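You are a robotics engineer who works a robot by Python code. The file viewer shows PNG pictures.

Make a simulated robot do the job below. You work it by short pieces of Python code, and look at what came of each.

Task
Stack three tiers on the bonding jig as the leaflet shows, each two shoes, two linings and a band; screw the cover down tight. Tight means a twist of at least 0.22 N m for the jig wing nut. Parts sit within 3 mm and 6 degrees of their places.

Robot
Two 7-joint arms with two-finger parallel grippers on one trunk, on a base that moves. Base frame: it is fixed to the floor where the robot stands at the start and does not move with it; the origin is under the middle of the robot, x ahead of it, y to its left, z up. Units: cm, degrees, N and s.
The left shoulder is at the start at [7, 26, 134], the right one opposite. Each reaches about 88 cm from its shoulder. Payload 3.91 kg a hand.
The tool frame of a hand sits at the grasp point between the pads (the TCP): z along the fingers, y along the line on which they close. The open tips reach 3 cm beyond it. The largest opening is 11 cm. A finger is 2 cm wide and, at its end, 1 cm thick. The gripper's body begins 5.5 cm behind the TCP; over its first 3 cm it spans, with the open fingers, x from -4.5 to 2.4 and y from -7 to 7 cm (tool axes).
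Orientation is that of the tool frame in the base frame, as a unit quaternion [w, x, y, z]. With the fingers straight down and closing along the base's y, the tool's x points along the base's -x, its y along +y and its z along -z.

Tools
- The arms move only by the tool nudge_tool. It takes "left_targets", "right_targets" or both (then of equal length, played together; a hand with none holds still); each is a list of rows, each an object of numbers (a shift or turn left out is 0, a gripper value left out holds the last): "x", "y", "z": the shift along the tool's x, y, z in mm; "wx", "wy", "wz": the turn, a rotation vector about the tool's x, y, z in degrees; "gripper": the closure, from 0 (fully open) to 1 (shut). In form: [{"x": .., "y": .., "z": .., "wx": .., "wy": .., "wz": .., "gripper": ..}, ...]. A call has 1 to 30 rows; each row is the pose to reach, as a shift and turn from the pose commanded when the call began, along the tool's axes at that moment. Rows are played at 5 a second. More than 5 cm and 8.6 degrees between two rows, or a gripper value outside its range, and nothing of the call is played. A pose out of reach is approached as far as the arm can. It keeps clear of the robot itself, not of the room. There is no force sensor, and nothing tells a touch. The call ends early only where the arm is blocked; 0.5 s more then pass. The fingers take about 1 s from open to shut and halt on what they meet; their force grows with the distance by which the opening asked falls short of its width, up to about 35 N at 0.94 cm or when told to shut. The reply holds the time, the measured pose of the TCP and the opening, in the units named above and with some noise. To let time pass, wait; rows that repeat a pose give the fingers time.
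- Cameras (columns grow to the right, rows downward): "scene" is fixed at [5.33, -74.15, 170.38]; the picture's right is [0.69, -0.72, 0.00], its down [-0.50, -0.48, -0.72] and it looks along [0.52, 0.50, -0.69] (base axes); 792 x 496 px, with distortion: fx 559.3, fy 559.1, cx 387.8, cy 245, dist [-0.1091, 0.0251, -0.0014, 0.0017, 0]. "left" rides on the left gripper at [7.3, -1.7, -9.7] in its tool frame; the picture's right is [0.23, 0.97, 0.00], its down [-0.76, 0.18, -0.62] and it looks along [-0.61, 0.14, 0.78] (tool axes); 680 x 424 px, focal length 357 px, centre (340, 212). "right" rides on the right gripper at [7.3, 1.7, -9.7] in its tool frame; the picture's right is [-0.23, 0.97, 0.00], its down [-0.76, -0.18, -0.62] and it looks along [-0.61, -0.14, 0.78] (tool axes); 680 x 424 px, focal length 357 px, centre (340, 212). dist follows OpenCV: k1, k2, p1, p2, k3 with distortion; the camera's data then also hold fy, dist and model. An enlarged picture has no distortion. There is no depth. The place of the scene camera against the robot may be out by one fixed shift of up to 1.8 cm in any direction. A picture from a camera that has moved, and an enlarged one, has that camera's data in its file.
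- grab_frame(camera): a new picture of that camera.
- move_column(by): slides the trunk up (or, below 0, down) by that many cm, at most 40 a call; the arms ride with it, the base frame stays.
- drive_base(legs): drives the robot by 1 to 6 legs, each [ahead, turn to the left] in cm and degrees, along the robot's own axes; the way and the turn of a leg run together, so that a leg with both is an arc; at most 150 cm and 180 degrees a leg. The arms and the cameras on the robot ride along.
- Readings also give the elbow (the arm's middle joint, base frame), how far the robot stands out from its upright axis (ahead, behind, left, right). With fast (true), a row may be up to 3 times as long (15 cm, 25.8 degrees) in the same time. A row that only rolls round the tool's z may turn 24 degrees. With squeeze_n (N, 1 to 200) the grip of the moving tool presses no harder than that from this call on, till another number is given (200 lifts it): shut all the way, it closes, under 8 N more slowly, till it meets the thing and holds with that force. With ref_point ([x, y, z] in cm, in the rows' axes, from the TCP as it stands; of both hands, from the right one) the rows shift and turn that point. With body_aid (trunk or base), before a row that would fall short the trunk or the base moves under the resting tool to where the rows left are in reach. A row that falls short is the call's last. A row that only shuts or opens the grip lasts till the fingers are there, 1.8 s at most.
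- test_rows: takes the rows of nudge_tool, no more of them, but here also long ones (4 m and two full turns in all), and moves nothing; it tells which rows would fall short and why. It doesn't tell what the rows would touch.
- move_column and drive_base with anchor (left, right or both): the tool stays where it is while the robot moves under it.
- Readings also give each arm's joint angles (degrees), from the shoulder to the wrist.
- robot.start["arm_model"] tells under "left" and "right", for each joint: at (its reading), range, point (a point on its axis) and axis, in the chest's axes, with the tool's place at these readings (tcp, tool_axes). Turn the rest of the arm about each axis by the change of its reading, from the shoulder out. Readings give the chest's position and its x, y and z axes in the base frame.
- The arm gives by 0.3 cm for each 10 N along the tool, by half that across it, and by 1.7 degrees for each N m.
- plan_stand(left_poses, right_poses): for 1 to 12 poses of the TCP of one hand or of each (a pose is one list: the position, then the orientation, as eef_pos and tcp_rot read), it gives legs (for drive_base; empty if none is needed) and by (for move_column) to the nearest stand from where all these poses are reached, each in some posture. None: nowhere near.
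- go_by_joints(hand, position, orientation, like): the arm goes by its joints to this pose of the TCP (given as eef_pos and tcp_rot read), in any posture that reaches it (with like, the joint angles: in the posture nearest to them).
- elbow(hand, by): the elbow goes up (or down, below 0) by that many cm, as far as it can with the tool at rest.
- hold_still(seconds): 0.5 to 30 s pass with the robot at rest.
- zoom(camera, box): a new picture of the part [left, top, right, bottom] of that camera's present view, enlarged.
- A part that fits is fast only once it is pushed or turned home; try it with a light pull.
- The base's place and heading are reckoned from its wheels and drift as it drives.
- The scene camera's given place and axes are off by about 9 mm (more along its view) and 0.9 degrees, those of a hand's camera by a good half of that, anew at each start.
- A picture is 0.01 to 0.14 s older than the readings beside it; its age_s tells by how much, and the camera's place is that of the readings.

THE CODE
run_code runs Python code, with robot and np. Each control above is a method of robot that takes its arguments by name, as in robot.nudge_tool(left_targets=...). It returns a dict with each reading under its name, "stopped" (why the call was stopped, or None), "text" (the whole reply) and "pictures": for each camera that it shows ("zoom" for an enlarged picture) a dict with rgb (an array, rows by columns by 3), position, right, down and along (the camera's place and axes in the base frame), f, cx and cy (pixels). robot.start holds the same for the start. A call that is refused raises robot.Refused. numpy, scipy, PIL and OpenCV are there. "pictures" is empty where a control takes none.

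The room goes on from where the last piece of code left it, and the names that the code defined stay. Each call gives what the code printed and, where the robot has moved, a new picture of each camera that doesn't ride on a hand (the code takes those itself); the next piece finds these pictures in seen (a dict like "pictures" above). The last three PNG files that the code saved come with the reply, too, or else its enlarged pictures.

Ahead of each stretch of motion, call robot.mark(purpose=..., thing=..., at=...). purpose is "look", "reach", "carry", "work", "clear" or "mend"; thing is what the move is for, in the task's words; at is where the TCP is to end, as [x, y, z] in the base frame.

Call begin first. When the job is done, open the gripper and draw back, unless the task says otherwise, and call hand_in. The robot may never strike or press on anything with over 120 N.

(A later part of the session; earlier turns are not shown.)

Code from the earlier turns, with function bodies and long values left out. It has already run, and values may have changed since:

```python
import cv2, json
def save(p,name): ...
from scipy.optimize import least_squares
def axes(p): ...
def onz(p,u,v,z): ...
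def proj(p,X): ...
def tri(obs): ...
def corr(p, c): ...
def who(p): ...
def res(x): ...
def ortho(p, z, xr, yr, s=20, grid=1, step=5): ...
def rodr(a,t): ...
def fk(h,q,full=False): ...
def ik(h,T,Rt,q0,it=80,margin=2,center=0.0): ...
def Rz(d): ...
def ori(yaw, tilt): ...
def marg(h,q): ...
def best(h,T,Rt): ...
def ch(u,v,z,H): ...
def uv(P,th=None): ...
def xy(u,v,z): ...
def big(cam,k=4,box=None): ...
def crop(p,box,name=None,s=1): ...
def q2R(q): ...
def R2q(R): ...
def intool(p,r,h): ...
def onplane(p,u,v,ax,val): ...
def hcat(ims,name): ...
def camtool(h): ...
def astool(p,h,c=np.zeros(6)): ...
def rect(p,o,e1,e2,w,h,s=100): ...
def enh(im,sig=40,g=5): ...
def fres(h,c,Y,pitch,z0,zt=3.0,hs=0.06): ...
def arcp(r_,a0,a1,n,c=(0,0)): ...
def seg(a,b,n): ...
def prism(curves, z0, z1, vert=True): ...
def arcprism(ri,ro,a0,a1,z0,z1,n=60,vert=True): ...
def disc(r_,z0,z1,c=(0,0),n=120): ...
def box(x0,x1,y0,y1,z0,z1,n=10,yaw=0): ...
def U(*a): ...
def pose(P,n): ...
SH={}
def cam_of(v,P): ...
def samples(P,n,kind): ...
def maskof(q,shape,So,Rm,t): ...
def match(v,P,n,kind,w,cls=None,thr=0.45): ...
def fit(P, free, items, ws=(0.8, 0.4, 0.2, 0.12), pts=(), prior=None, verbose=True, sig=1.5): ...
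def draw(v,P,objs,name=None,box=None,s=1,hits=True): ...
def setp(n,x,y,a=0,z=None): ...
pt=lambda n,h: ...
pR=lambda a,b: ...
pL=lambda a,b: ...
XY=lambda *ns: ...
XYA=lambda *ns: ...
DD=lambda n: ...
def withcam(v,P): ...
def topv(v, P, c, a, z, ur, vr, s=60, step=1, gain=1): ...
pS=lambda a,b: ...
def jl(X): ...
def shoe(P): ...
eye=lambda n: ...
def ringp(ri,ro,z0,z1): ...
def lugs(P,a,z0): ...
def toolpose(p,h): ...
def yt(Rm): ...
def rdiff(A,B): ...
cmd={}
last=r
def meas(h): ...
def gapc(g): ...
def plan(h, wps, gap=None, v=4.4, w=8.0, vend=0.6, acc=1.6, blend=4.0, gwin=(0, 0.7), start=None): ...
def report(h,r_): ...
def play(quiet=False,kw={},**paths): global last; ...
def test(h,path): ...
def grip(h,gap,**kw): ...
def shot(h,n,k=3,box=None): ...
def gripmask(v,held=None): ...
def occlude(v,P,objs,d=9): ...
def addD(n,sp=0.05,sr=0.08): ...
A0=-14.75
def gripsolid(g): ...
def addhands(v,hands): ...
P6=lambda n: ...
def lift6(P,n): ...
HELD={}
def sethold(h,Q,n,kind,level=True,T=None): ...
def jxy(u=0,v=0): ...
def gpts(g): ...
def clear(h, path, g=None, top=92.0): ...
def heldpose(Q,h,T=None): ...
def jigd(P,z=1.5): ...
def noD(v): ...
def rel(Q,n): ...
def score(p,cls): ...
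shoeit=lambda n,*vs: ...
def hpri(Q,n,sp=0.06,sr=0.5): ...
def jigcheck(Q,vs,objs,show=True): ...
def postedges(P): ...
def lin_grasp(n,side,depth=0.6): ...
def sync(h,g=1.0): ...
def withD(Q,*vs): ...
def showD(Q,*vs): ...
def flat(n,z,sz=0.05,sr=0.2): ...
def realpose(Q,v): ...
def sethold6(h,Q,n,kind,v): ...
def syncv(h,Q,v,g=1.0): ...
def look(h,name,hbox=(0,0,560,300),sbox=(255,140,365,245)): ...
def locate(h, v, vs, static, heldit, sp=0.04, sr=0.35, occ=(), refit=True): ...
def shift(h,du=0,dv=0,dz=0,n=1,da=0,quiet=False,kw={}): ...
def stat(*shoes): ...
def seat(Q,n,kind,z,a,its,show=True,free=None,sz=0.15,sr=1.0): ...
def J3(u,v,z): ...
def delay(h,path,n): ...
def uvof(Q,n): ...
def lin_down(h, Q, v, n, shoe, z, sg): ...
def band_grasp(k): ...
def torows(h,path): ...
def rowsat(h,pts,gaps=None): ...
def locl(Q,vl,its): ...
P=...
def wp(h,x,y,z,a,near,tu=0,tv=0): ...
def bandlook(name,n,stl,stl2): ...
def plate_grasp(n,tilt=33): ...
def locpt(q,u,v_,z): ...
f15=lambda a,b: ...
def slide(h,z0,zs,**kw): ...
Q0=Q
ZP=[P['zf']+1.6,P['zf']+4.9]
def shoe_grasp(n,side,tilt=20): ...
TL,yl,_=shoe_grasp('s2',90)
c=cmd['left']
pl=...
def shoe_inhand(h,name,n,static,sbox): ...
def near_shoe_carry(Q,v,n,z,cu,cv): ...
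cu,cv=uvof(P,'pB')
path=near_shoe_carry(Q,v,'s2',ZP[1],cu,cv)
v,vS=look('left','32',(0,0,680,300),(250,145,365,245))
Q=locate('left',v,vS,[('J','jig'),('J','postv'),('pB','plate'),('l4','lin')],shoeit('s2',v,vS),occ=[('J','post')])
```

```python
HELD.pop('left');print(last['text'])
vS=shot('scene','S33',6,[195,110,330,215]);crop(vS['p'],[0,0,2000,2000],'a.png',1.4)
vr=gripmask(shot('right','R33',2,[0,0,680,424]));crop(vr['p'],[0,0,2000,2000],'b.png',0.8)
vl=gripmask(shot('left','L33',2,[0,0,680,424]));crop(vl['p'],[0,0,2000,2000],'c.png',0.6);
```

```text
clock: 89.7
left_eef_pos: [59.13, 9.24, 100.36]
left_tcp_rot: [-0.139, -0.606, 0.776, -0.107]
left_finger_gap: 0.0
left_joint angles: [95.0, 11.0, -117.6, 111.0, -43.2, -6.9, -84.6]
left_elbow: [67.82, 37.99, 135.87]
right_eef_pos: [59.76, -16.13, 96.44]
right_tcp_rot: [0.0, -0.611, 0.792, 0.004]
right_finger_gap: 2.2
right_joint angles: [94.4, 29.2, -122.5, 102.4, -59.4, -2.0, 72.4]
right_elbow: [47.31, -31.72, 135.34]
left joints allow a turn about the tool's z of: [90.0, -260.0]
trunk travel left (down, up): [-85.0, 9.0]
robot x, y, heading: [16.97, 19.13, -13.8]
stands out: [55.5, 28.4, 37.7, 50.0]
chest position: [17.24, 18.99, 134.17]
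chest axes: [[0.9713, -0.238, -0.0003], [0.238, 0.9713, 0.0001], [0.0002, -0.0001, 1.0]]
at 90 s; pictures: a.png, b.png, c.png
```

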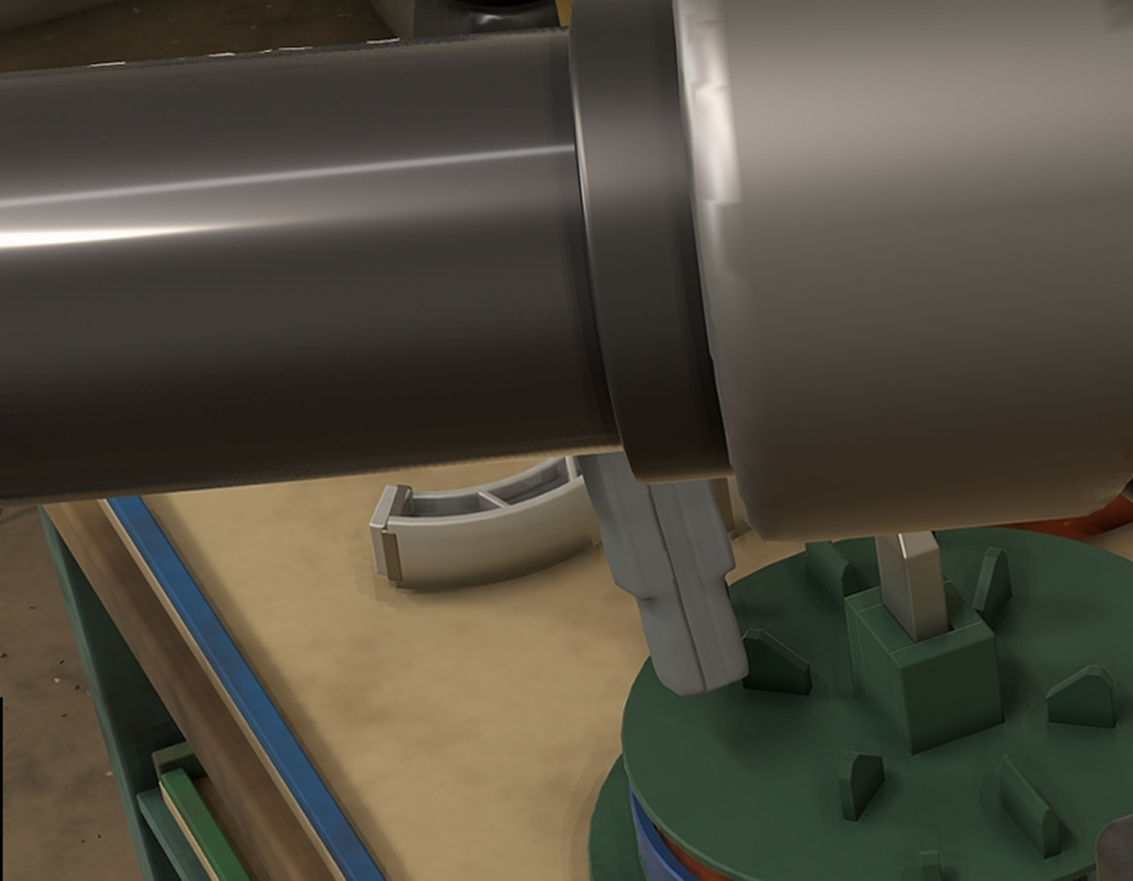

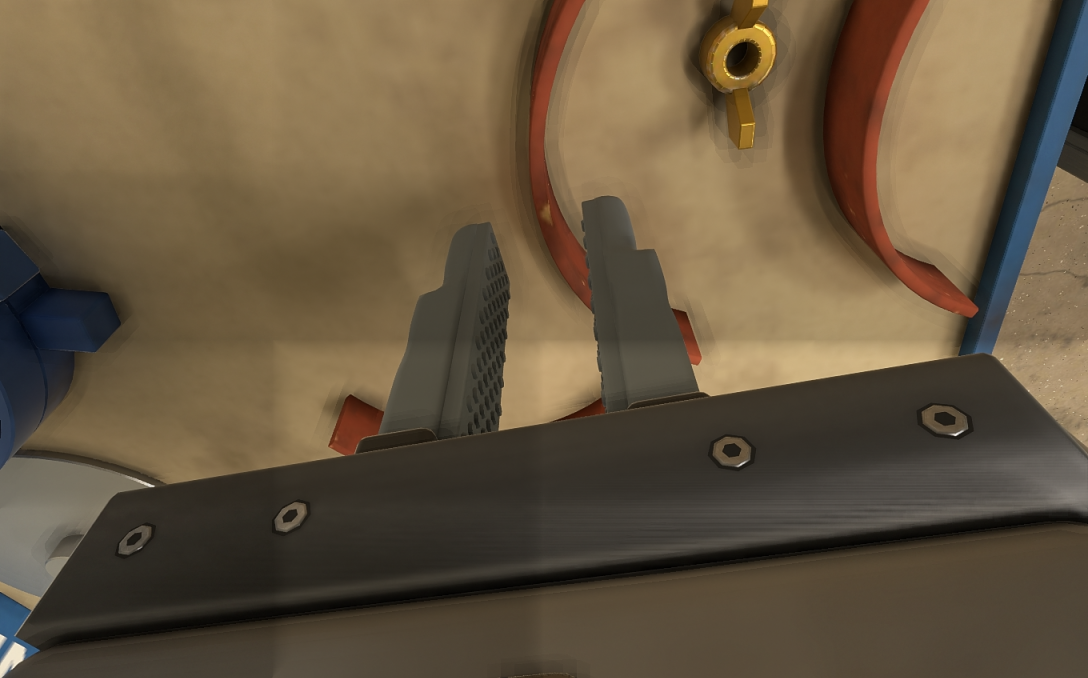

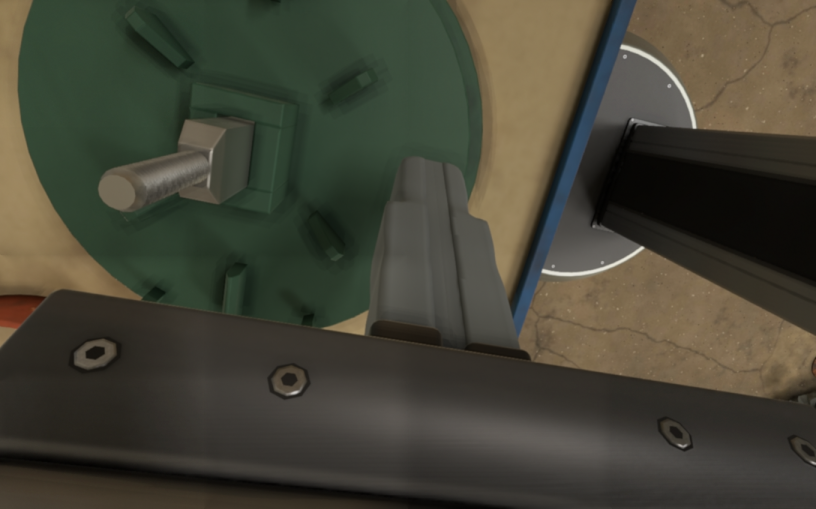

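```python
qS=cam_of(vS,P);f14=lambda a,b:((a+.5)/1.4-.5,(b+.5)/1.4-.5)
pad=onz(qS,*f14(387,506),P['zf']+2.3);rim=[onz(qS,*f14(*a),P['zf']+2.75) for a in[(395,527),(470,522),(530,503),(580,480)]];print(pad,rim)
def r_(x):
    Rm=Rz(x[2]);return np.r_[(np.r_[x[:2],0]+Rm@[0.6,-6.3,0]-pad)[:2],[np.linalg.norm(p_[:2]-x[:2])-7.38 for p_ in rim]]
s=least_squares(r_,[64,33,-55]);print(s.x,s.fun)
Q=dict(P);Q.update({'s2.x':s.x[0],'s2.y':s.x[1],'s2.a':s.x[2]});addhands(vS,['left'])
Q=fit(Q,XYA('s2'),[(vS,'s2','shoe')],ws=(0.3,0.15));rel(Q,'s2')
draw(vS,Q,[('s2','shoe'),('s3','shoe')],'a.png',s=1.3);
```

```text
[61.93 28.77 91.35] [array([61.17, 27.14, 91.8 ]), array([62.86, 25.75, 91.8 ]), array([64.67, 25.25, 91.8 ]), array([66.42, 25.14, 91.8 ])]
[ 66.71  32.35 -58.64] [-0.29 -0.22  0.23  0.26  0.   -0.16]
S33:s2 n28 m0.6
s2.x=66.742(0.193), s2.y=32.742(0.088), s2.a=-56.475(1.623)
s2 u,v= [-4.873, 25.356] z=0.00 a=-41.73 tilt about u,v= [0.0, 0.0]
at 90 s; pictures: a.png
```

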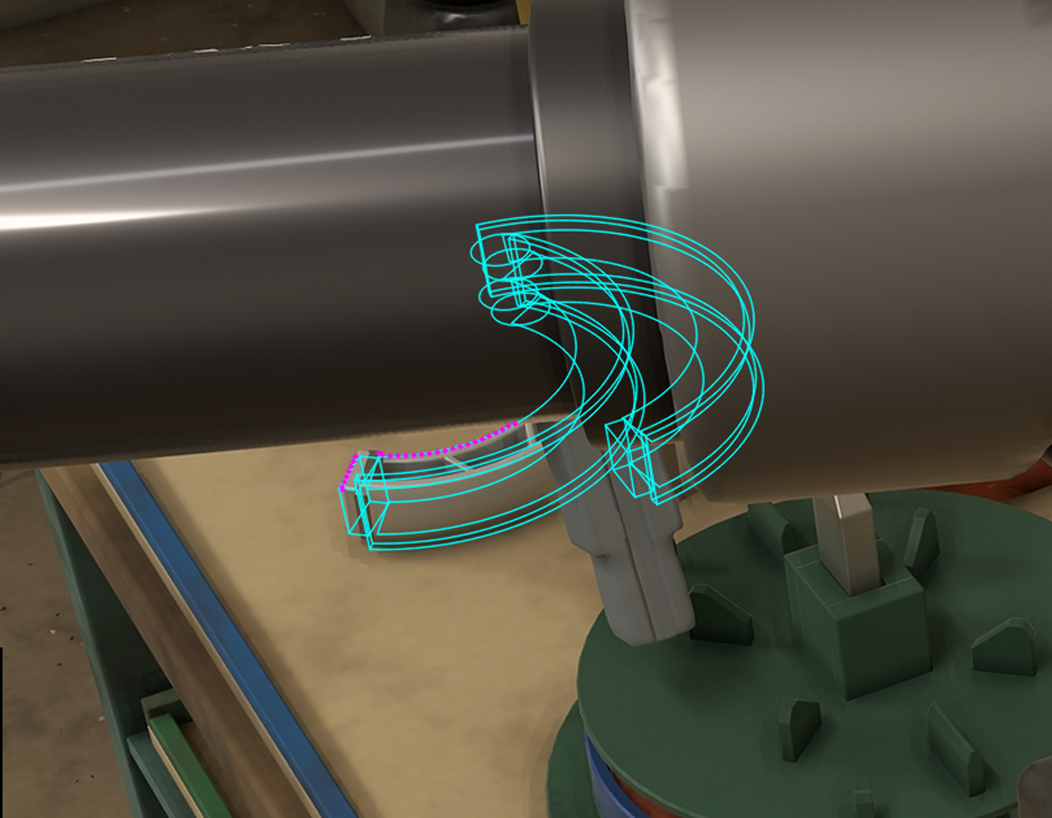

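```python
for k in XYA('s2'):P[k]=Q[k]
def shoe_grasp0(n,side,tip=0.6):
    Rm,t=pose(P,n);return t+Rm@[6.33,0,tip+3],P[n+'.a']+side,0
T,yw,_=shoe_grasp0('s2',90);c=cmd['left']
pl=plan('left',[(c['T']+Rz(A0)@[-1.5,0,6],c['yaw'],18),(J3(-4,14,106),-25,5),(T+[0,0,9],yw,0)],gap=4.2,blend=3);clear('left',pl);test('left',pl)
robot.mark(purpose='mend',thing='shoe',at=list(T))
play(left=pl)
v=gripmask(shot('left','L34',3,[0,0,680,300]));fit.M=[]
draw(v,P,[('s3','shoe'),('s4','shoe'),('s5','shoe'),('l6','lin')],'a.png',s=0.8);crop(v['p'],[0,0,2100,2000],'b.png',0.8);
```

```text
hand-post [3.8, 5.0, 5.3, 4.9, 5.2, 6.0, 7.1, 7.7, 8.1, 8.7, 9.4, 10.3, 11.0, 11.6, 12.3, 12.6, 12.8, 13.4, 14.2, 14.9, 15.5, 15.8]
hand z [98.6, 101.5, 103.1, 103.1, 103.0, 103.0, 103.0, 103.0, 103.0, 103.0, 102.9, 102.9, 102.7, 102.1, 101.6, 101.0, 100.4, 99.9, 99.4, 99.0, 98.8, 98.6]
22 rows: every row is in reach
left t 94.5 stopped None cmd [ 70.24  27.47 101.65] cam-cmd [-0.06 -0.03  0.01] [-0.2  -0.25  0.06] eef-cmd [-0.08  0.12  0.07] [-0.23 -0.43  0.08] gap 4.17 q [100.7, 26.7, -119.9, 107.6, -63.2, 1.5, 36.0] chestz 133.8
at 95 s; pictures: scene, a.png, b.png
```

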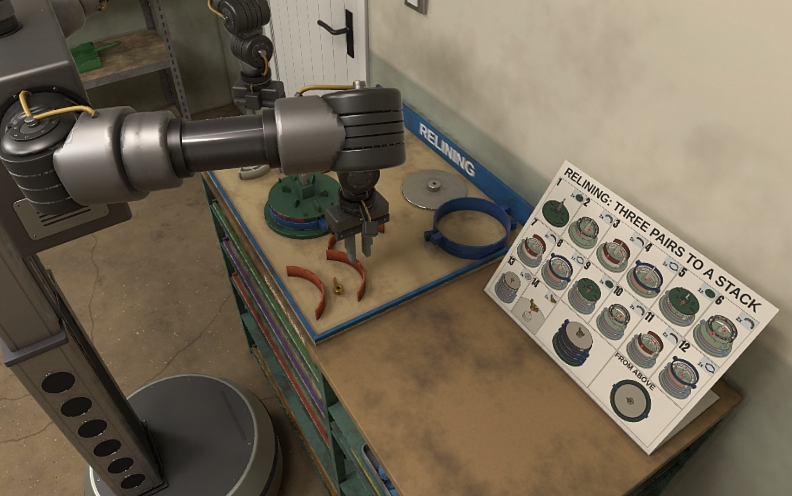

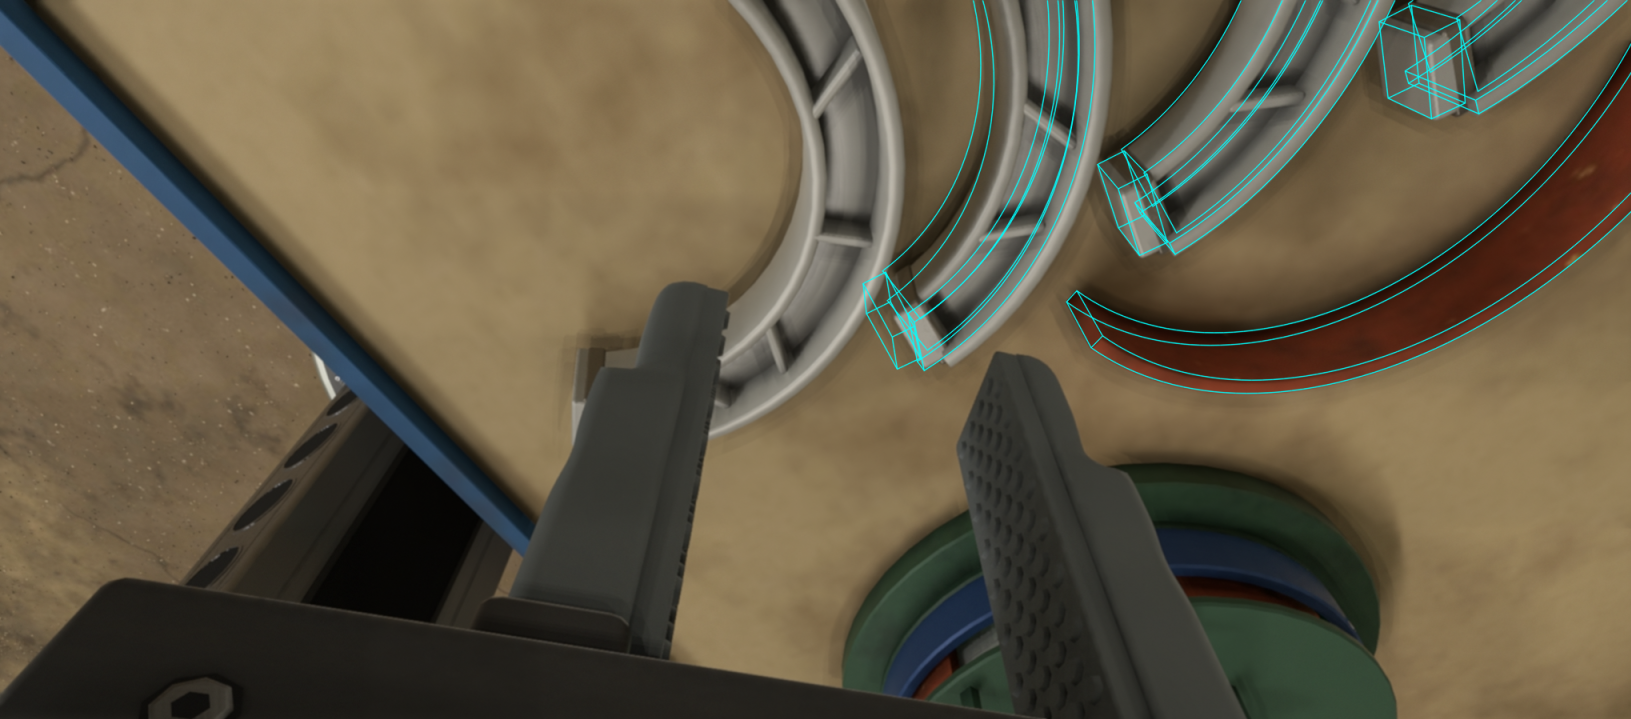

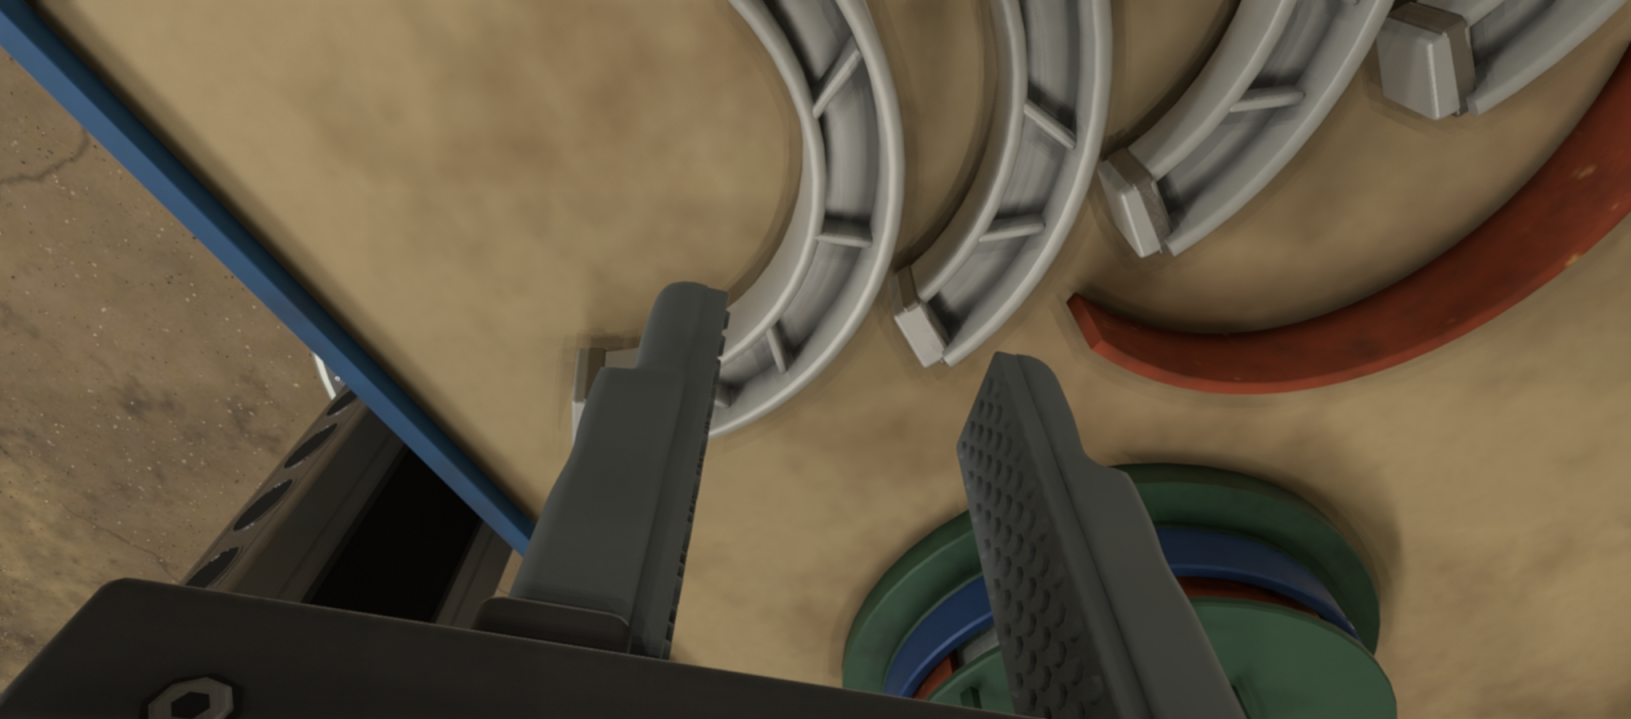

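```python
vS=addhands(shot('scene','S34',6,[195,110,330,215]),['left'])
Q=locate('left',v,vS,[('s5','shoe'),('l6','lin'),('J','jig')],[],occ=[('pB','plate')])
q=cam_of(v,Q);f8=lambda a,b:((a+.5)/0.8-.5,(b+.5)/0.8-.5)
def circ(pp,z,R_):
    X=np.array([onz(q,*f8(*a),P['zf']+z)[:2] for a in pp]);s=least_squares(lambda c:np.linalg.norm(X-c,axis=1)-R_,X.mean(0)+[-5,3]);print(s.x,s.fun);return s.x
c2=circ([(866,0),(893,80),(904,170),(890,265),(850,340),(790,400),(715,438)],2.75,7.42)
rb=onz(q,*f8(845,239),P['zf']+2.2)[:2];a2=np.degrees(np.arctan2(*(rb-c2)[::-1]));print(a2)
c3=circ([(1108,0),(1112,80),(1098,170),(1062,250),(1010,315),(955,362)],2.75,7.42)
pd_=onz(q,*f8(915,338),P['zf']+2.3)[:2];a3=np.degrees(np.arctan2(*(pd_-c3)[::-1]))+85;print(a3)
Q.update({'s2.x':c2[0],'s2.y':c2[1],'s2.a':a2,'s3.x':c3[0],'s3.y':c3[1],'s3.a':a3})
Q=lift6(lift6(Q,'s2'),'s3')
Q=fit(Q,P6('s2')+XYA('s3','s4'),[(w,n,'shoe') for n in('s2','s3','s4') for w in(v,vS)],ws=(0.4,0.2,0.1),prior=flat('s2',P['zf'],1,10))
for n in('s2','s3','s4'):rel(Q,n)
draw(v,Q,[('s2','shoe'),('s3','shoe')],'a.png',[500,0,1700,700],s=1)
def mapview(Q,objs,name,c=(72,30),S=30,W=30,extra=()):
    im=np.full((W*S,W*S,3),255,np.uint8);f_=lambda X:np.c_[(c[1]+W/2-X[:,1])*S,(c[0]+W/2-X[:,0])*S].astype(np.int32)
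    for n,k in objs:
        Rm,t=pose(Q,n)
        for e in SH[k](Q)[1]:cv2.polylines(im,[f_(e@Rm.T+t)],False,(0,0,0),1)
    for X in extra:cv2.polylines(im,[f_(np.array(X))],True,(255,0,0),2)
    save(im,name)
mapview(Q,[('s2','shoe'),('s3','shoe'),('s4','shoe'),('l6','lin')],'b.png',S=25,W=24)
```

```text
[('s5', 28), ('l6', 117), ('J', 35)] sd [0.03, 0.04, 0.05, 0.11, 0.1, 0.07]
L34 offset [-0.001, 0.039, 0.013, -0.021, -0.099, 0.054]
[66.42 32.28] [-0.07 -0.04  0.02  0.08  0.03 -0.01 -0.07]
-57.03999449697737
[70.28 30.17] [-0.07 -0.01  0.07  0.05 -0.03 -0.04]
-12.119089283914406
L34:s2 n70 m0.2 | S34:s2 n29 m0.4 | L34:s3 n41 m0.4 | S34:s3 n15 m1.0 | L34:s4 n54 m0.4 | S34:s4 n0 m0.0
s2.x=66.444(0.030), s2.y=32.689(0.020), s2.z=90.648(0.063), s2.a=-54.999(0.329), s2.rx=12.455(0.614), s2.ry=-3.303(0.530), s3.x=70.247(0.026), s3.y=30.126(0.020), s3.a=-11.933(0.253), s4.x=76.206(0.047), s4.y=28.839(0.017), s4.a=-14.530(0.395)
s2 u,v= [-5.148, 25.229] z=1.60 a=-40.25 tilt about u,v= [12.89, -0.02]
s3 u,v= [-0.818, 23.718] z=0.00 a=2.82 tilt about u,v= [0.0, 0.0]
s4 u,v= [5.273, 23.99] z=0.00 a=0.22 tilt about u,v= [0.0, 0.0]
at 95 s; pictures: a.png, b.png
```

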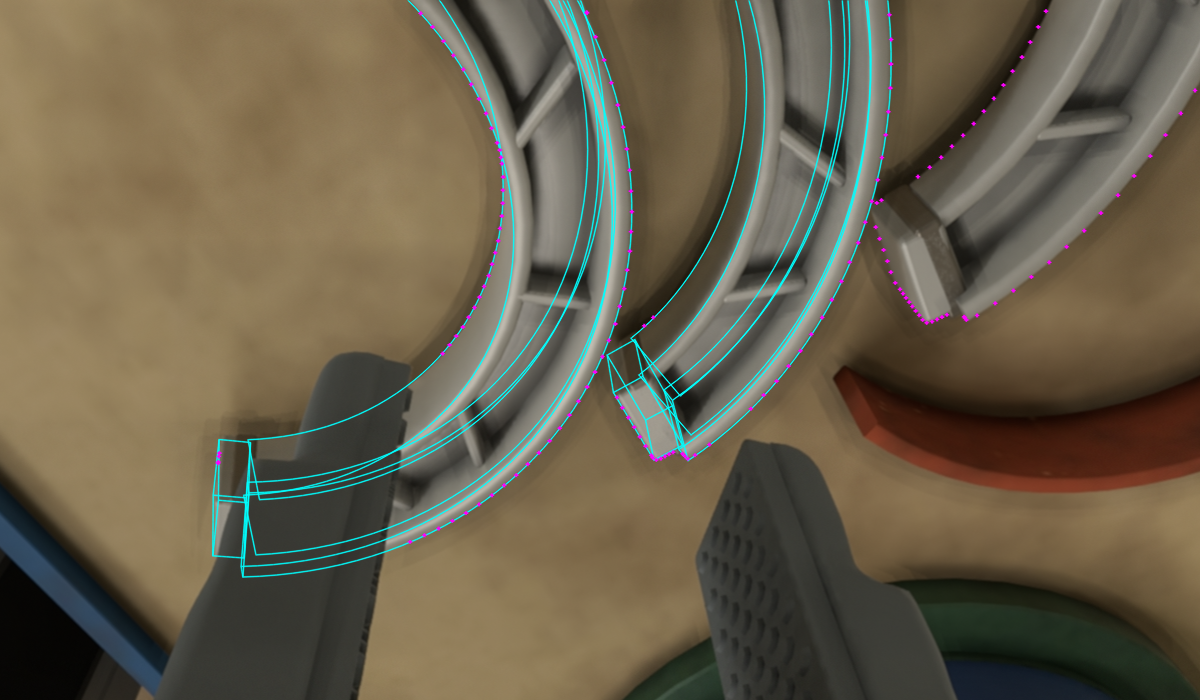

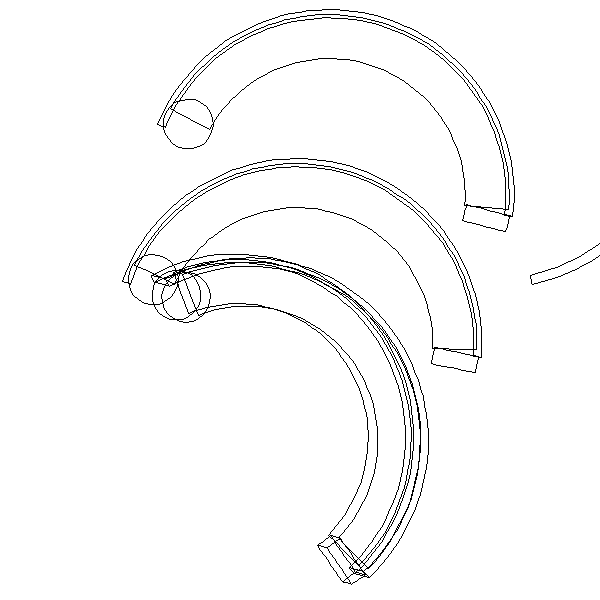

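```python
for k in P6('s2')+XYA('s3','s4'):P[k]=Q[k]
syncv('left',Q,v,0.5)
from scipy.spatial import cKDTree
def solidpts(Q,n,kind):
    Rm,t=pose(Q,n);o=[]
    for poly,z0,z1 in SH[kind](Q)[0]:
        for z in np.linspace(z0,z1,12):o.append(np.c_[poly,np.full(len(poly),z)])
    return np.vstack(o)@Rm.T+t
def fingerpts(g,s_):
    o=[]
    for z in np.arange(-3,3.01,0.15):
        th=1.0 if z>0.7 else 1.5
        o+=[(x,s_*(g/2+y),z) for x in np.linspace(-1,1,9) for y in(0,th)]+[(x,s_*(g/2+y),z) for x in(-1,1) for y in np.linspace(0,th,5)]
    return np.array(o)
def grasp_on(n,phi,rmid,tip,side=90):
    Rm,t=pose(P,n);Rt=Rm@ori(phi+side,0);T=t+Rm@(Rz(phi)@[rmid,0,tip+3]);yw,tl,_=yt(Rt);return T,yw,tl,rdiff(Rt,ori(yw,tl)),Rt
t3=cKDTree(solidpts(P,'s3','shoe'));t2=cKDTree(solidpts(P,'s2','shoe'))
for phi in(-30,-25,0,5,10,15,20,25):
    T,yw,tl,ex,Rt=grasp_on('s2',phi,6.3,0.6);g=3.0
    Fo=fingerpts(g,1)@Rt.T+T;Fi=fingerpts(g,-1)@Rt.T+T
    print(phi,'outer-s3 %.2f outer-s2 %.2f inner-s2 %.2f  lowest %.2f'%(t3.query(Fo)[0].min(),t2.query(Fo)[0].min(),t2.query(Fi)[0].min(),min(Fo[:,2].min(),Fi[:,2].min())-P['zf']),round(yw),round(tl),ex)
save(np.zeros((8,8,3),np.uint8),'a.png')
```

```text
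left real-cmd [-0.06  0.01  0.02] [-0.22 -0.35  0.11]
-30 outer-s3 1.03 outer-s2 0.40 inner-s2 0.55  lowest 0.26 5 5 [12.04  1.25  0.01]
-25 outer-s3 0.38 outer-s2 0.40 inner-s2 0.54  lowest 0.31 11 6 [11.46  2.25  0.01]
0 outer-s3 0.04 outer-s2 0.40 inner-s2 0.54  lowest 0.75 36 10 [6.65 4.91 0.01]
5 outer-s3 0.23 outer-s2 0.40 inner-s2 0.55  lowest 0.87 41 11 [5.54 4.87 0.01]
10 outer-s3 0.51 outer-s2 0.40 inner-s2 0.55  lowest 1.01 46 11 [4.45 4.64 0.  ]
15 outer-s3 0.76 outer-s2 0.40 inner-s2 0.55  lowest 1.15 51 12 [3.41 4.23 0.  ]
20 outer-s3 0.94 outer-s2 0.40 inner-s2 0.54  lowest 1.30 55 12 [2.47 3.65 0.  ]
25 outer-s3 1.02 outer-s2 0.40 inner-s2 0.54  lowest 1.46 60 12 [1.63 2.91 0.  ]
at 95 s; pictures: a.png
```

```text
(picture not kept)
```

```python
T,yw,tl,ex,Rt=grasp_on('s2',12,6.3,0.6)
pl=plan('left',[(T-Rt[:,2]*4.5,yw,tl,ex),(T,yw,tl,ex)],gap=3.05,gwin=(0,0.4),blend=1.2,v=2.5,w=6,vend=0.4);print(len(pl))
robot.mark(purpose='mend',thing='shoe',at=list(T))
play(left=pl)
v=gripmask(shot('left','L35',3,[100,0,560,280]));crop(v['p'],[0,0,2100,2000],'a.png',0.6)
grip('left',0)
v=gripmask(shot('left','L36',3,[100,0,560,280]));crop(v['p'],[0,0,2100,2000],'b.png',0.6);
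```

```text
7
left t 96.3 stopped None cmd [70.86 27.69 93.49] cam-cmd [-0.02  0.   -0.12] [ 0.06  0.18 -0.04] eef-cmd [-0.1   0.24 -0.09] [ 0.09  0.14 -0.25] gap 3.07 q [91.1, 15.7, -124.5, 95.3, -68.5, -4.5, 50.1] chestz 133.8
left t 97.1 stopped None cmd [70.86 27.69 93.49] cam-cmd [-0.    0.03 -0.12] [ 0.02  0.2  -0.07] eef-cmd [-0.08  0.26 -0.09] [ 0.09  0.14 -0.25] gap 2.21 q [91.1, 15.7, -124.5, 95.2, -68.4, -4.4, 50.0] chestz 133.8
at 97 s; pictures: scene, a.png, b.png
```

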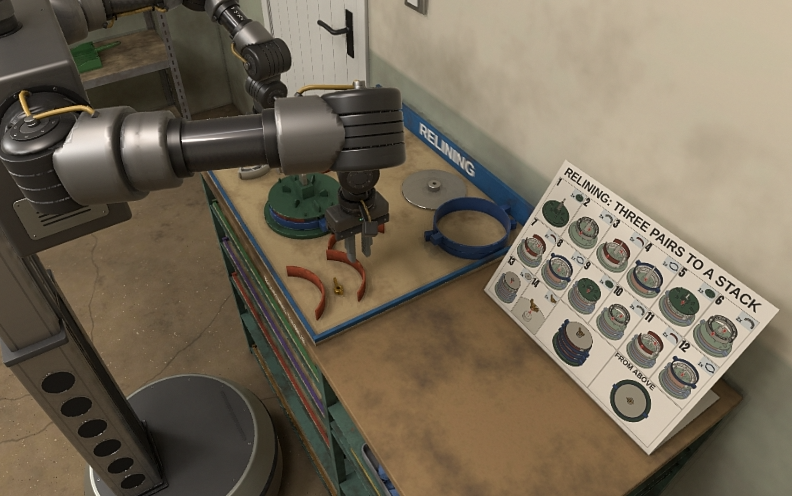

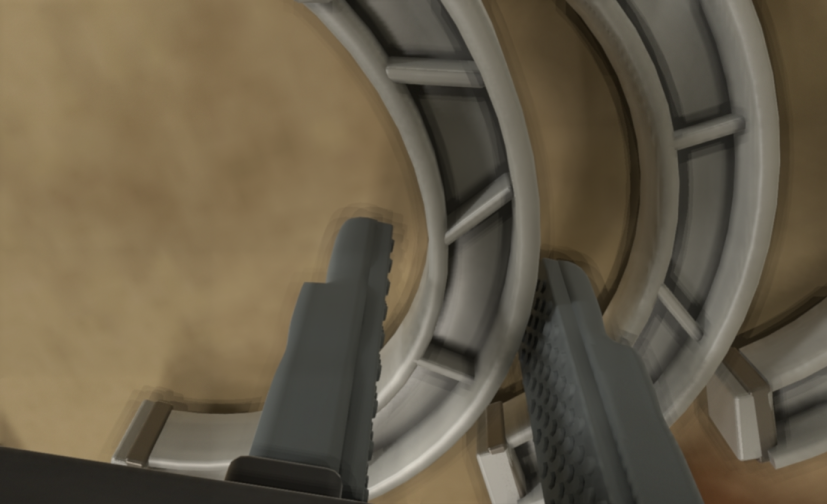

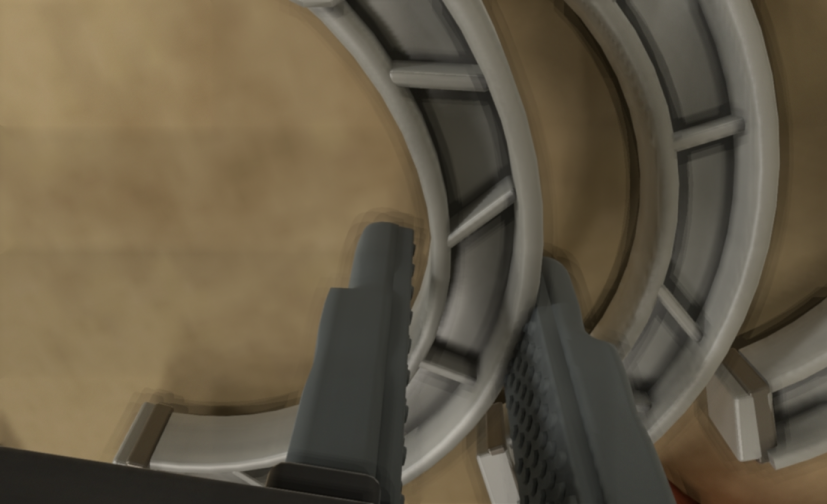

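```python
vS=addhands(shot('scene','S36',6,[195,110,330,215]),['left'])
Q=locate('left',v,vS,[('s3','shoe'),('s4','shoe')],[],occ=[('s2','shoe')])
Q=fit(Q,P6('s2'),[(v,'s2','shoe'),(vS,'s2','shoe')],ws=(0.3,0.15,0.1),prior=hpri(Q,'s2',0.15,1.0));rel(Q,'s2')
sethold6('left',Q,'s2','shoe',v);print(HELD['left']);c=cmd['left']
w0=(c['T']+[0,0,4.5],yw,tl,ex);w1=wp('left',Q['s2.x']-0.5,Q['s2.y'],P['zf']+8,Q['s2.a'],45)
play(left=plan('left',[w0,w1],v=2.5,w=5,blend=2))
v,vS=look('left','37',(60,0,600,300),(195,110,330,215))
Q=locate('left',v,vS,[('s3','shoe'),('s4','shoe'),('s5','shoe'),('l6','lin')],shoeit('s2',v),sp=0.1,sr=0.7)
draw(v,Q,[('s2','shoe')],'a.png',s=0.7);
```

```text
[('s3', 42), ('s4', 29)] sd [0.01, 0.03, 0.04, 0.14, 0.14, 0.09]
L36 offset [-0.011, -0.005, 0.063, -0.004, -0.004, -0.019]
L36:s2 n48 m0.2 | S36:s2 n30 m0.7
s2.x=66.494(0.014), s2.y=32.650(0.015), s2.z=90.652(0.042), s2.a=-55.002(0.333), s2.rx=12.409(0.409), s2.ry=-2.911(0.281)
s2 u,v= [-5.09, 25.204] z=1.60 a=-40.25 tilt about u,v= [12.74, 0.34]
{'n': 's2', 'kind': 'shoe', 'R': array([[-0.21,  0.98,  0.  ],
       [ 0.98,  0.21,  0.  ],
       [ 0.  ,  0.  , -1.  ]]), 't': array([ 0.01, -6.21,  3.54])}
left t 98.7 stopped None cmd [ 70.51  28.4  100.6 ] cam-cmd [-0.03  0.17  0.07] [-0.02 -0.05  0.16] eef-cmd [0.05 0.09 0.1 ] [-0.07 -0.04  0.01] gap 2.21 q [99.1, 28.2, -119.0, 106.9, -64.1, 0.5, 47.6] chestz 133.48
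[('s3', 48), ('s4', 65), ('s5', 17), ('l6', 86)] sd [0.02, 0.03, 0.04, 0.1, 0.11, 0.08]
L37 offset [0.014, -0.105, -0.025, -0.161, -0.027, 0.026]
s2 u,v= [-5.605, 25.113] z=8.02 a=-40.07 tilt about u,v= [-0.15, -0.12]
[('L37', 46), ('L37', 5)] sd [0.01, 0.03, 0.05, 0.35, 0.4, 0.25]
s2 u,v= [-5.598, 25.083] z=7.99 a=-40.10 tilt about u,v= [-0.44, -0.22]
at 99 s; pictures: scene, a.png
```

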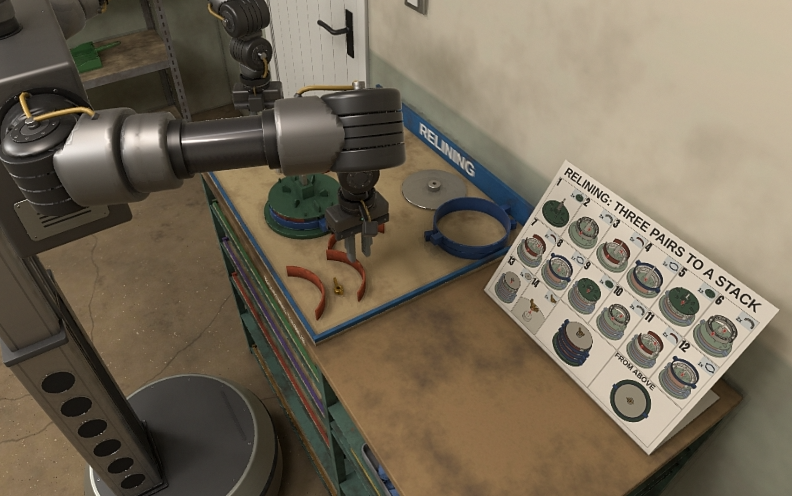

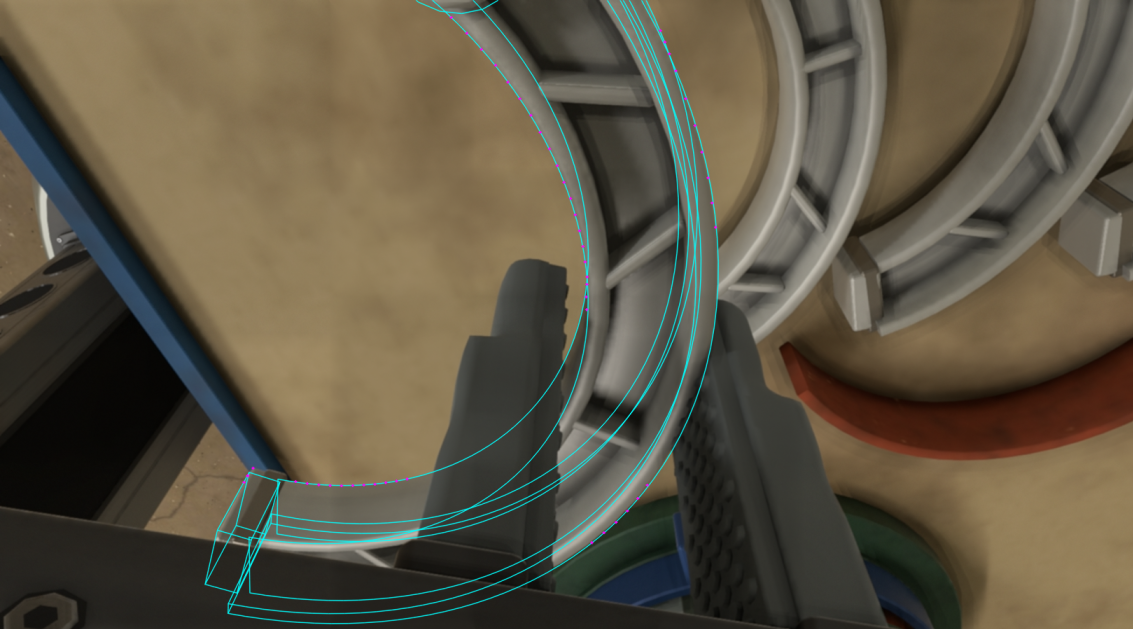

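```python
sethold6('left',Q,'s2','shoe',v);syncv('left',Q,v,0.5)
W=[(np.array([64,22,109.6]),-20,0),wp('left',*jxy(),106,A0-152,-65),wp('left',*jxy(cu,cv),ZP[1]+6,A0-180,-93),wp('left',*jxy(cu,cv),ZP[1]+2.5,A0-180,-93)]
path=plan('left',W,w=7,v=3.8,blend=3,vend=0.4);clear('left',path,2.3);test('left',path)
robot.mark(purpose='carry',thing='shoe',at=list(wp('left',*jxy(),ZP[1],A0-180,-93)[0]))
play(left=path)
v,vS=look('left','38',(0,0,680,300),(250,145,365,245))
st2=[('J','jig'),('J','postv'),('pB','plate'),('l4','lin')]
Q=locate('left',v,vS,st2,shoeit('s2',v,vS),occ=[('J','post')])
draw(v,Q,[('s2','shoe'),('pB','pd')],'a.png',s=0.6);draw(vS,Q,[('s2','shoe')],'b.png',s=1.1);
```

```text
left real-cmd [-0.01  0.07  0.04] [-0.18 -0.07  0.18]
hand-post [16.8, 16.0, 15.0, 14.3, 13.9, 13.7, 13.9, 13.9, 13.3, 12.6, 10.9, 8.5, 6.7, 5.5, 4.2, 3.8, 4.3, 3.7, 3.5, 3.2, 2.9, 2.6, 1.7]
part-post [17.1, 16.9, 16.7, 16.4, 16.0, 15.6, 15.1, 14.7, 14.2, 13.4, 11.2, 8.2, 5.3, 2.8, 2.5, 3.8, 5.2, 4.9, 4.8, 4.3, 4.2, 4.2, 4.2]
part z [97.4, 98.2, 99.1, 100.1, 101.0, 101.9, 102.9, 103.8, 104.8, 105.6, 106.0, 106.0, 106.0, 106.0, 106.0, 106.0, 105.5, 104.1, 102.6, 101.1, 99.2, 97.4, 96.4]
23 rows: every row is in reach
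left t 103.7 stopped None cmd [ 58.85   7.25 100.01] cam-cmd [ 0.02  0.05 -0.1 ] [0.06 0.35 0.05] eef-cmd [-0.15  0.1  -0.11] [-0.    0.34  0.06] gap 2.21 q [102.7, -7.8, -122.8, 101.0, -53.6, 6.3, -62.0] chestz 133.49
[('J', 11), ('J', 8), ('pB', 18), ('l4', 0)] sd [0.03, 0.04, 0.02, 0.14, 0.12, 0.15]
L38 offset [-0.143, 0.021, 0.062, 0.027, 0.104, -0.002]
s2 u,v= [-0.109, 0.008] z=7.31 a=0.05 tilt about u,v= [-0.03, 0.46]
[('L38', 7), ('L38', 37), ('S38', 0), ('S38', 58)] sd [0.01, 0.02, 0.02, 0.24, 0.18, 0.26]
s2 u,v= [-0.094, 0.013] z=7.30 a=0.26 tilt about u,v= [-0.13, 0.26]
at 104 s; pictures: scene, a.png, b.png
```

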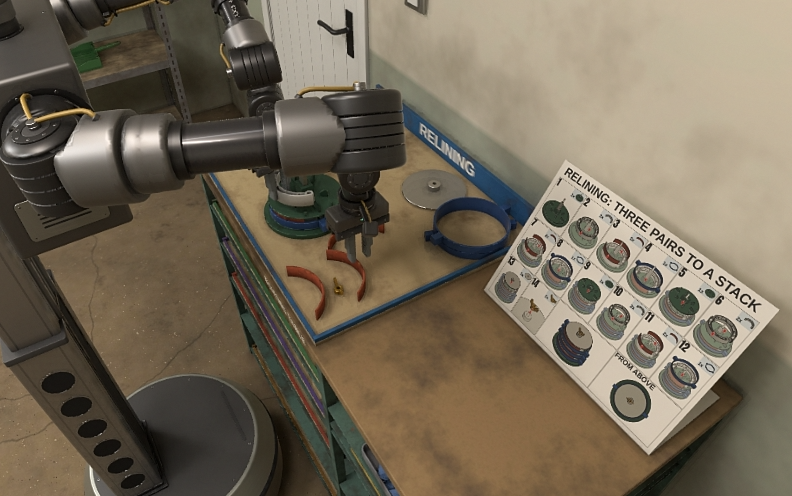

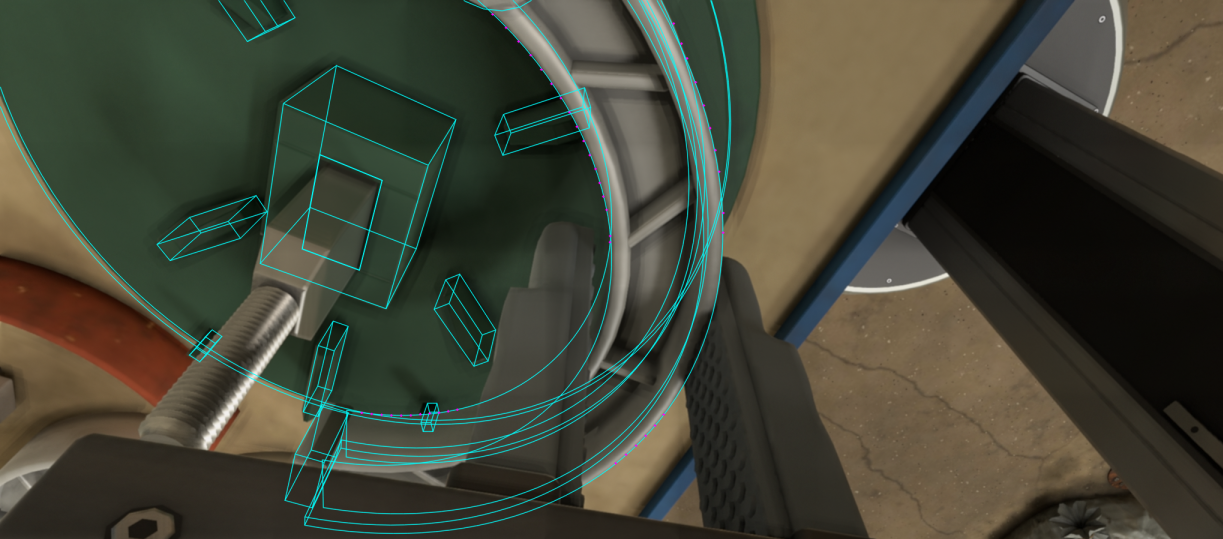

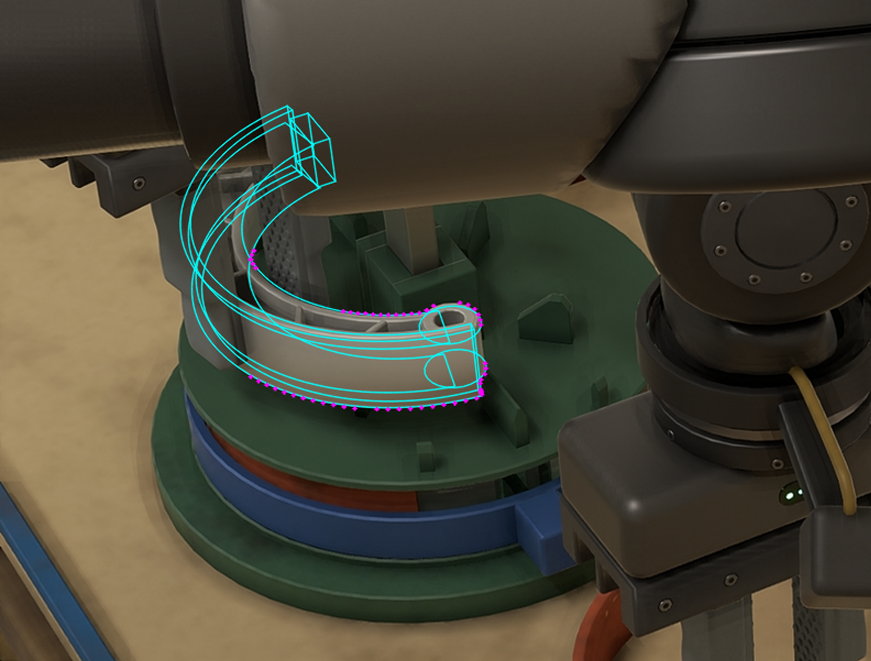

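```python
def shoe_down(h,Q,v,n,z,sg,cu,cv):
    sethold6(h,Q,n,'shoe',v);syncv(h,Q,v,0.7);a=A0 if sg>0 else A0+180;yw=cmd[h]['yaw']
    W=[wp(h,*jxy(cu,cv),z+1.9,a,yw),wp(h,*jxy(cu,cv),z+0.6,a,yw),wp(h,*jxy(cu-0.05*sg,cv),z+0.04,a,yw)]
    play(**{h:plan(h,W,v=0.8,w=2,vend=0.25,blend=0.3)})
shoe_down('left',Q,v,'s2',ZP[1],-1,cu,cv)
v,vS=look('left','39',(0,0,680,300),(250,145,365,245))
Q=locate('left',v,vS,st2,shoeit('s2',v,vS),occ=[('J','post')])
crop(v['p'],[0,0,1500,900],'a.png',0.6);crop(vS['p'],[0,0,2000,2000],'b.png',1.1);
```

```text
left real-cmd [-0.12  0.07 -0.04] [0.09 0.46 0.05]
left t 105.0 stopped None cmd [58.9   7.25 97.58] cam-cmd [ 0.14 -0.01 -0.08] [ 0.31 -0.13 -0.31] eef-cmd [0.01 0.1  0.15] [ 0.41 -0.25 -0.31] gap 2.21 q [99.9, -8.9, -124.6, 98.6, -53.0, 4.6, -63.6] chestz 133.49
[('J', 0), ('J', 6), ('pB', 10), ('l4', 0)] sd [0.03, 0.06, 0.05, 0.15, 0.14, 0.15]
L39 offset [-0.078, 0.051, -0.012, -0.007, -0.008, 0.024]
s2 u,v= [0.161, 0.011] z=4.86 a=-0.29 tilt about u,v= [0.32, -0.06]
[('L39', 6), ('L39', 34), ('S39', 0), ('S39', 52)] sd [0.01, 0.02, 0.02, 0.25, 0.21, 0.26]
s2 u,v= [0.167, -0.012] z=4.89 a=-0.37 tilt about u,v= [-0.03, -0.08]
at 105 s; pictures: scene, a.png, b.png
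```

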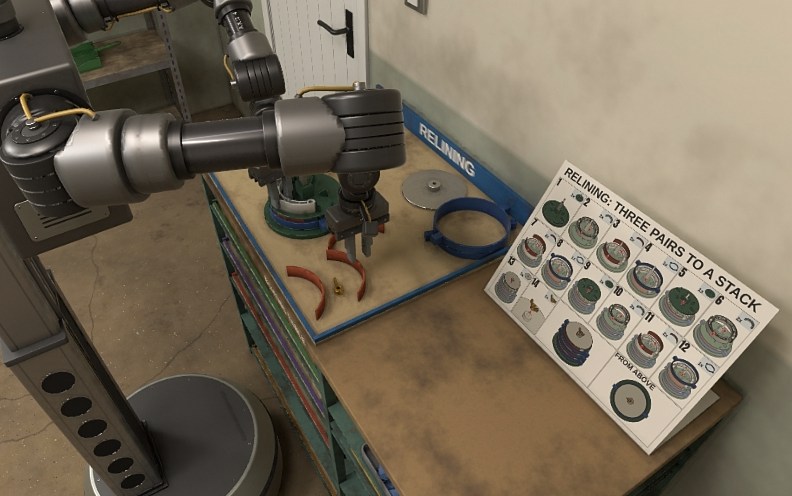

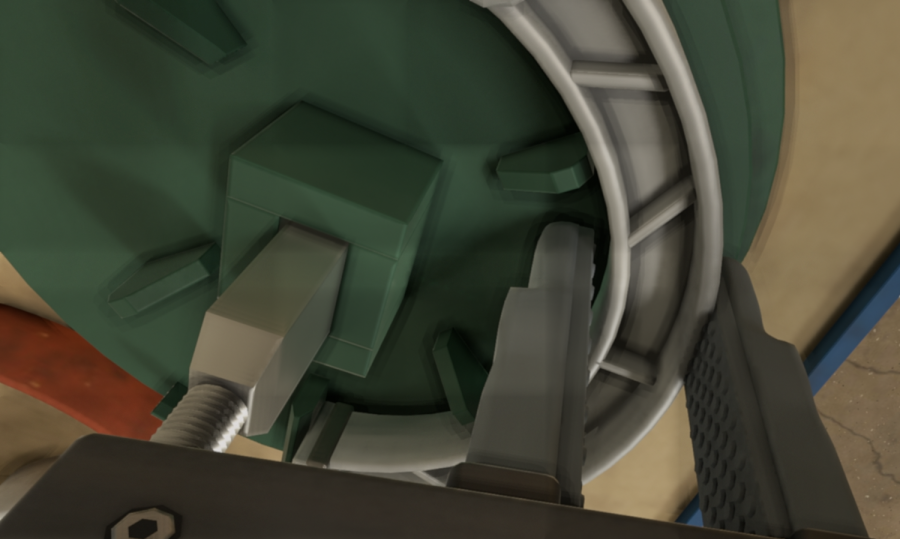

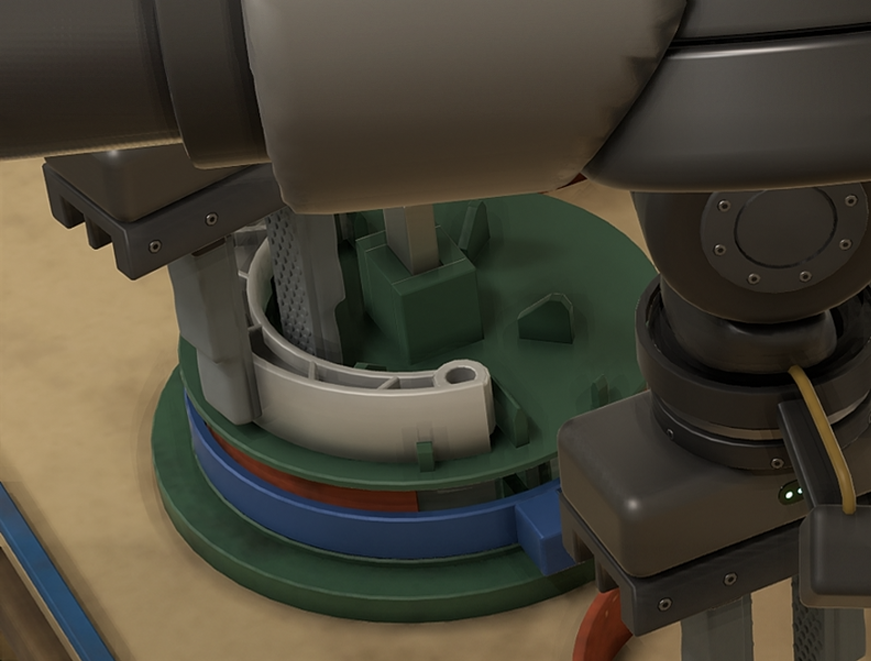

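```python
for k in P6('s2'):P[k]=Q[k]
robot.mark(purpose='clear',thing='shoe',at=list(cmd['left']['T']+[0,0,6]))
grip('left',3.5);HELD.pop('left');syncv('left',Q,v,0.4)
def shoe_grasp0(n,side,tip=0.6):
    Rm,t=pose(P,n);return t+Rm@[6.25,0,tip+3],P[n+'.a']+side,0
T,yw,_=shoe_grasp0('s4',-90);c=cmd['left']
pl=plan('left',[(c['T']+Rz(A0)@[-0.3,0,5.5],c['yaw'],0),(J3(-3,11,103.5),c['yaw']-5,0),(T+[0,0,8],yw,0),(T+[0,0,3.5],yw,0),(T,yw,0)],gap=4.0,gwin=(0.3,0.7),blend=2.5,vend=0.4);clear('left',pl);test('left',pl)
```

```text
left t 105.8 stopped None cmd [58.9   7.25 97.58] cam-cmd [ 0.15 -0.03 -0.1 ] [ 0.33 -0.12 -0.32] eef-cmd [0.02 0.08 0.13] [ 0.41 -0.25 -0.31] gap 3.51 q [99.9, -8.9, -124.7, 98.5, -53.1, 4.7, -63.6] chestz 133.48
left real-cmd [ 0.06  0.04 -0.09] [ 0.3  -0.14 -0.29]
hand-post [0.8, 2.3, 2.2, 5.5, 8.0, 8.4, 10.4, 13.4, 16.9, 18.0, 17.4, 17.1, 17.1]
hand z [96.1, 99.2, 100.2, 100.4, 100.4, 99.8, 99.2, 98.5, 97.9, 95.1, 92.3, 90.5, 89.6]
13 rows: every row is in reach
at 106 s; pictures: scene
```

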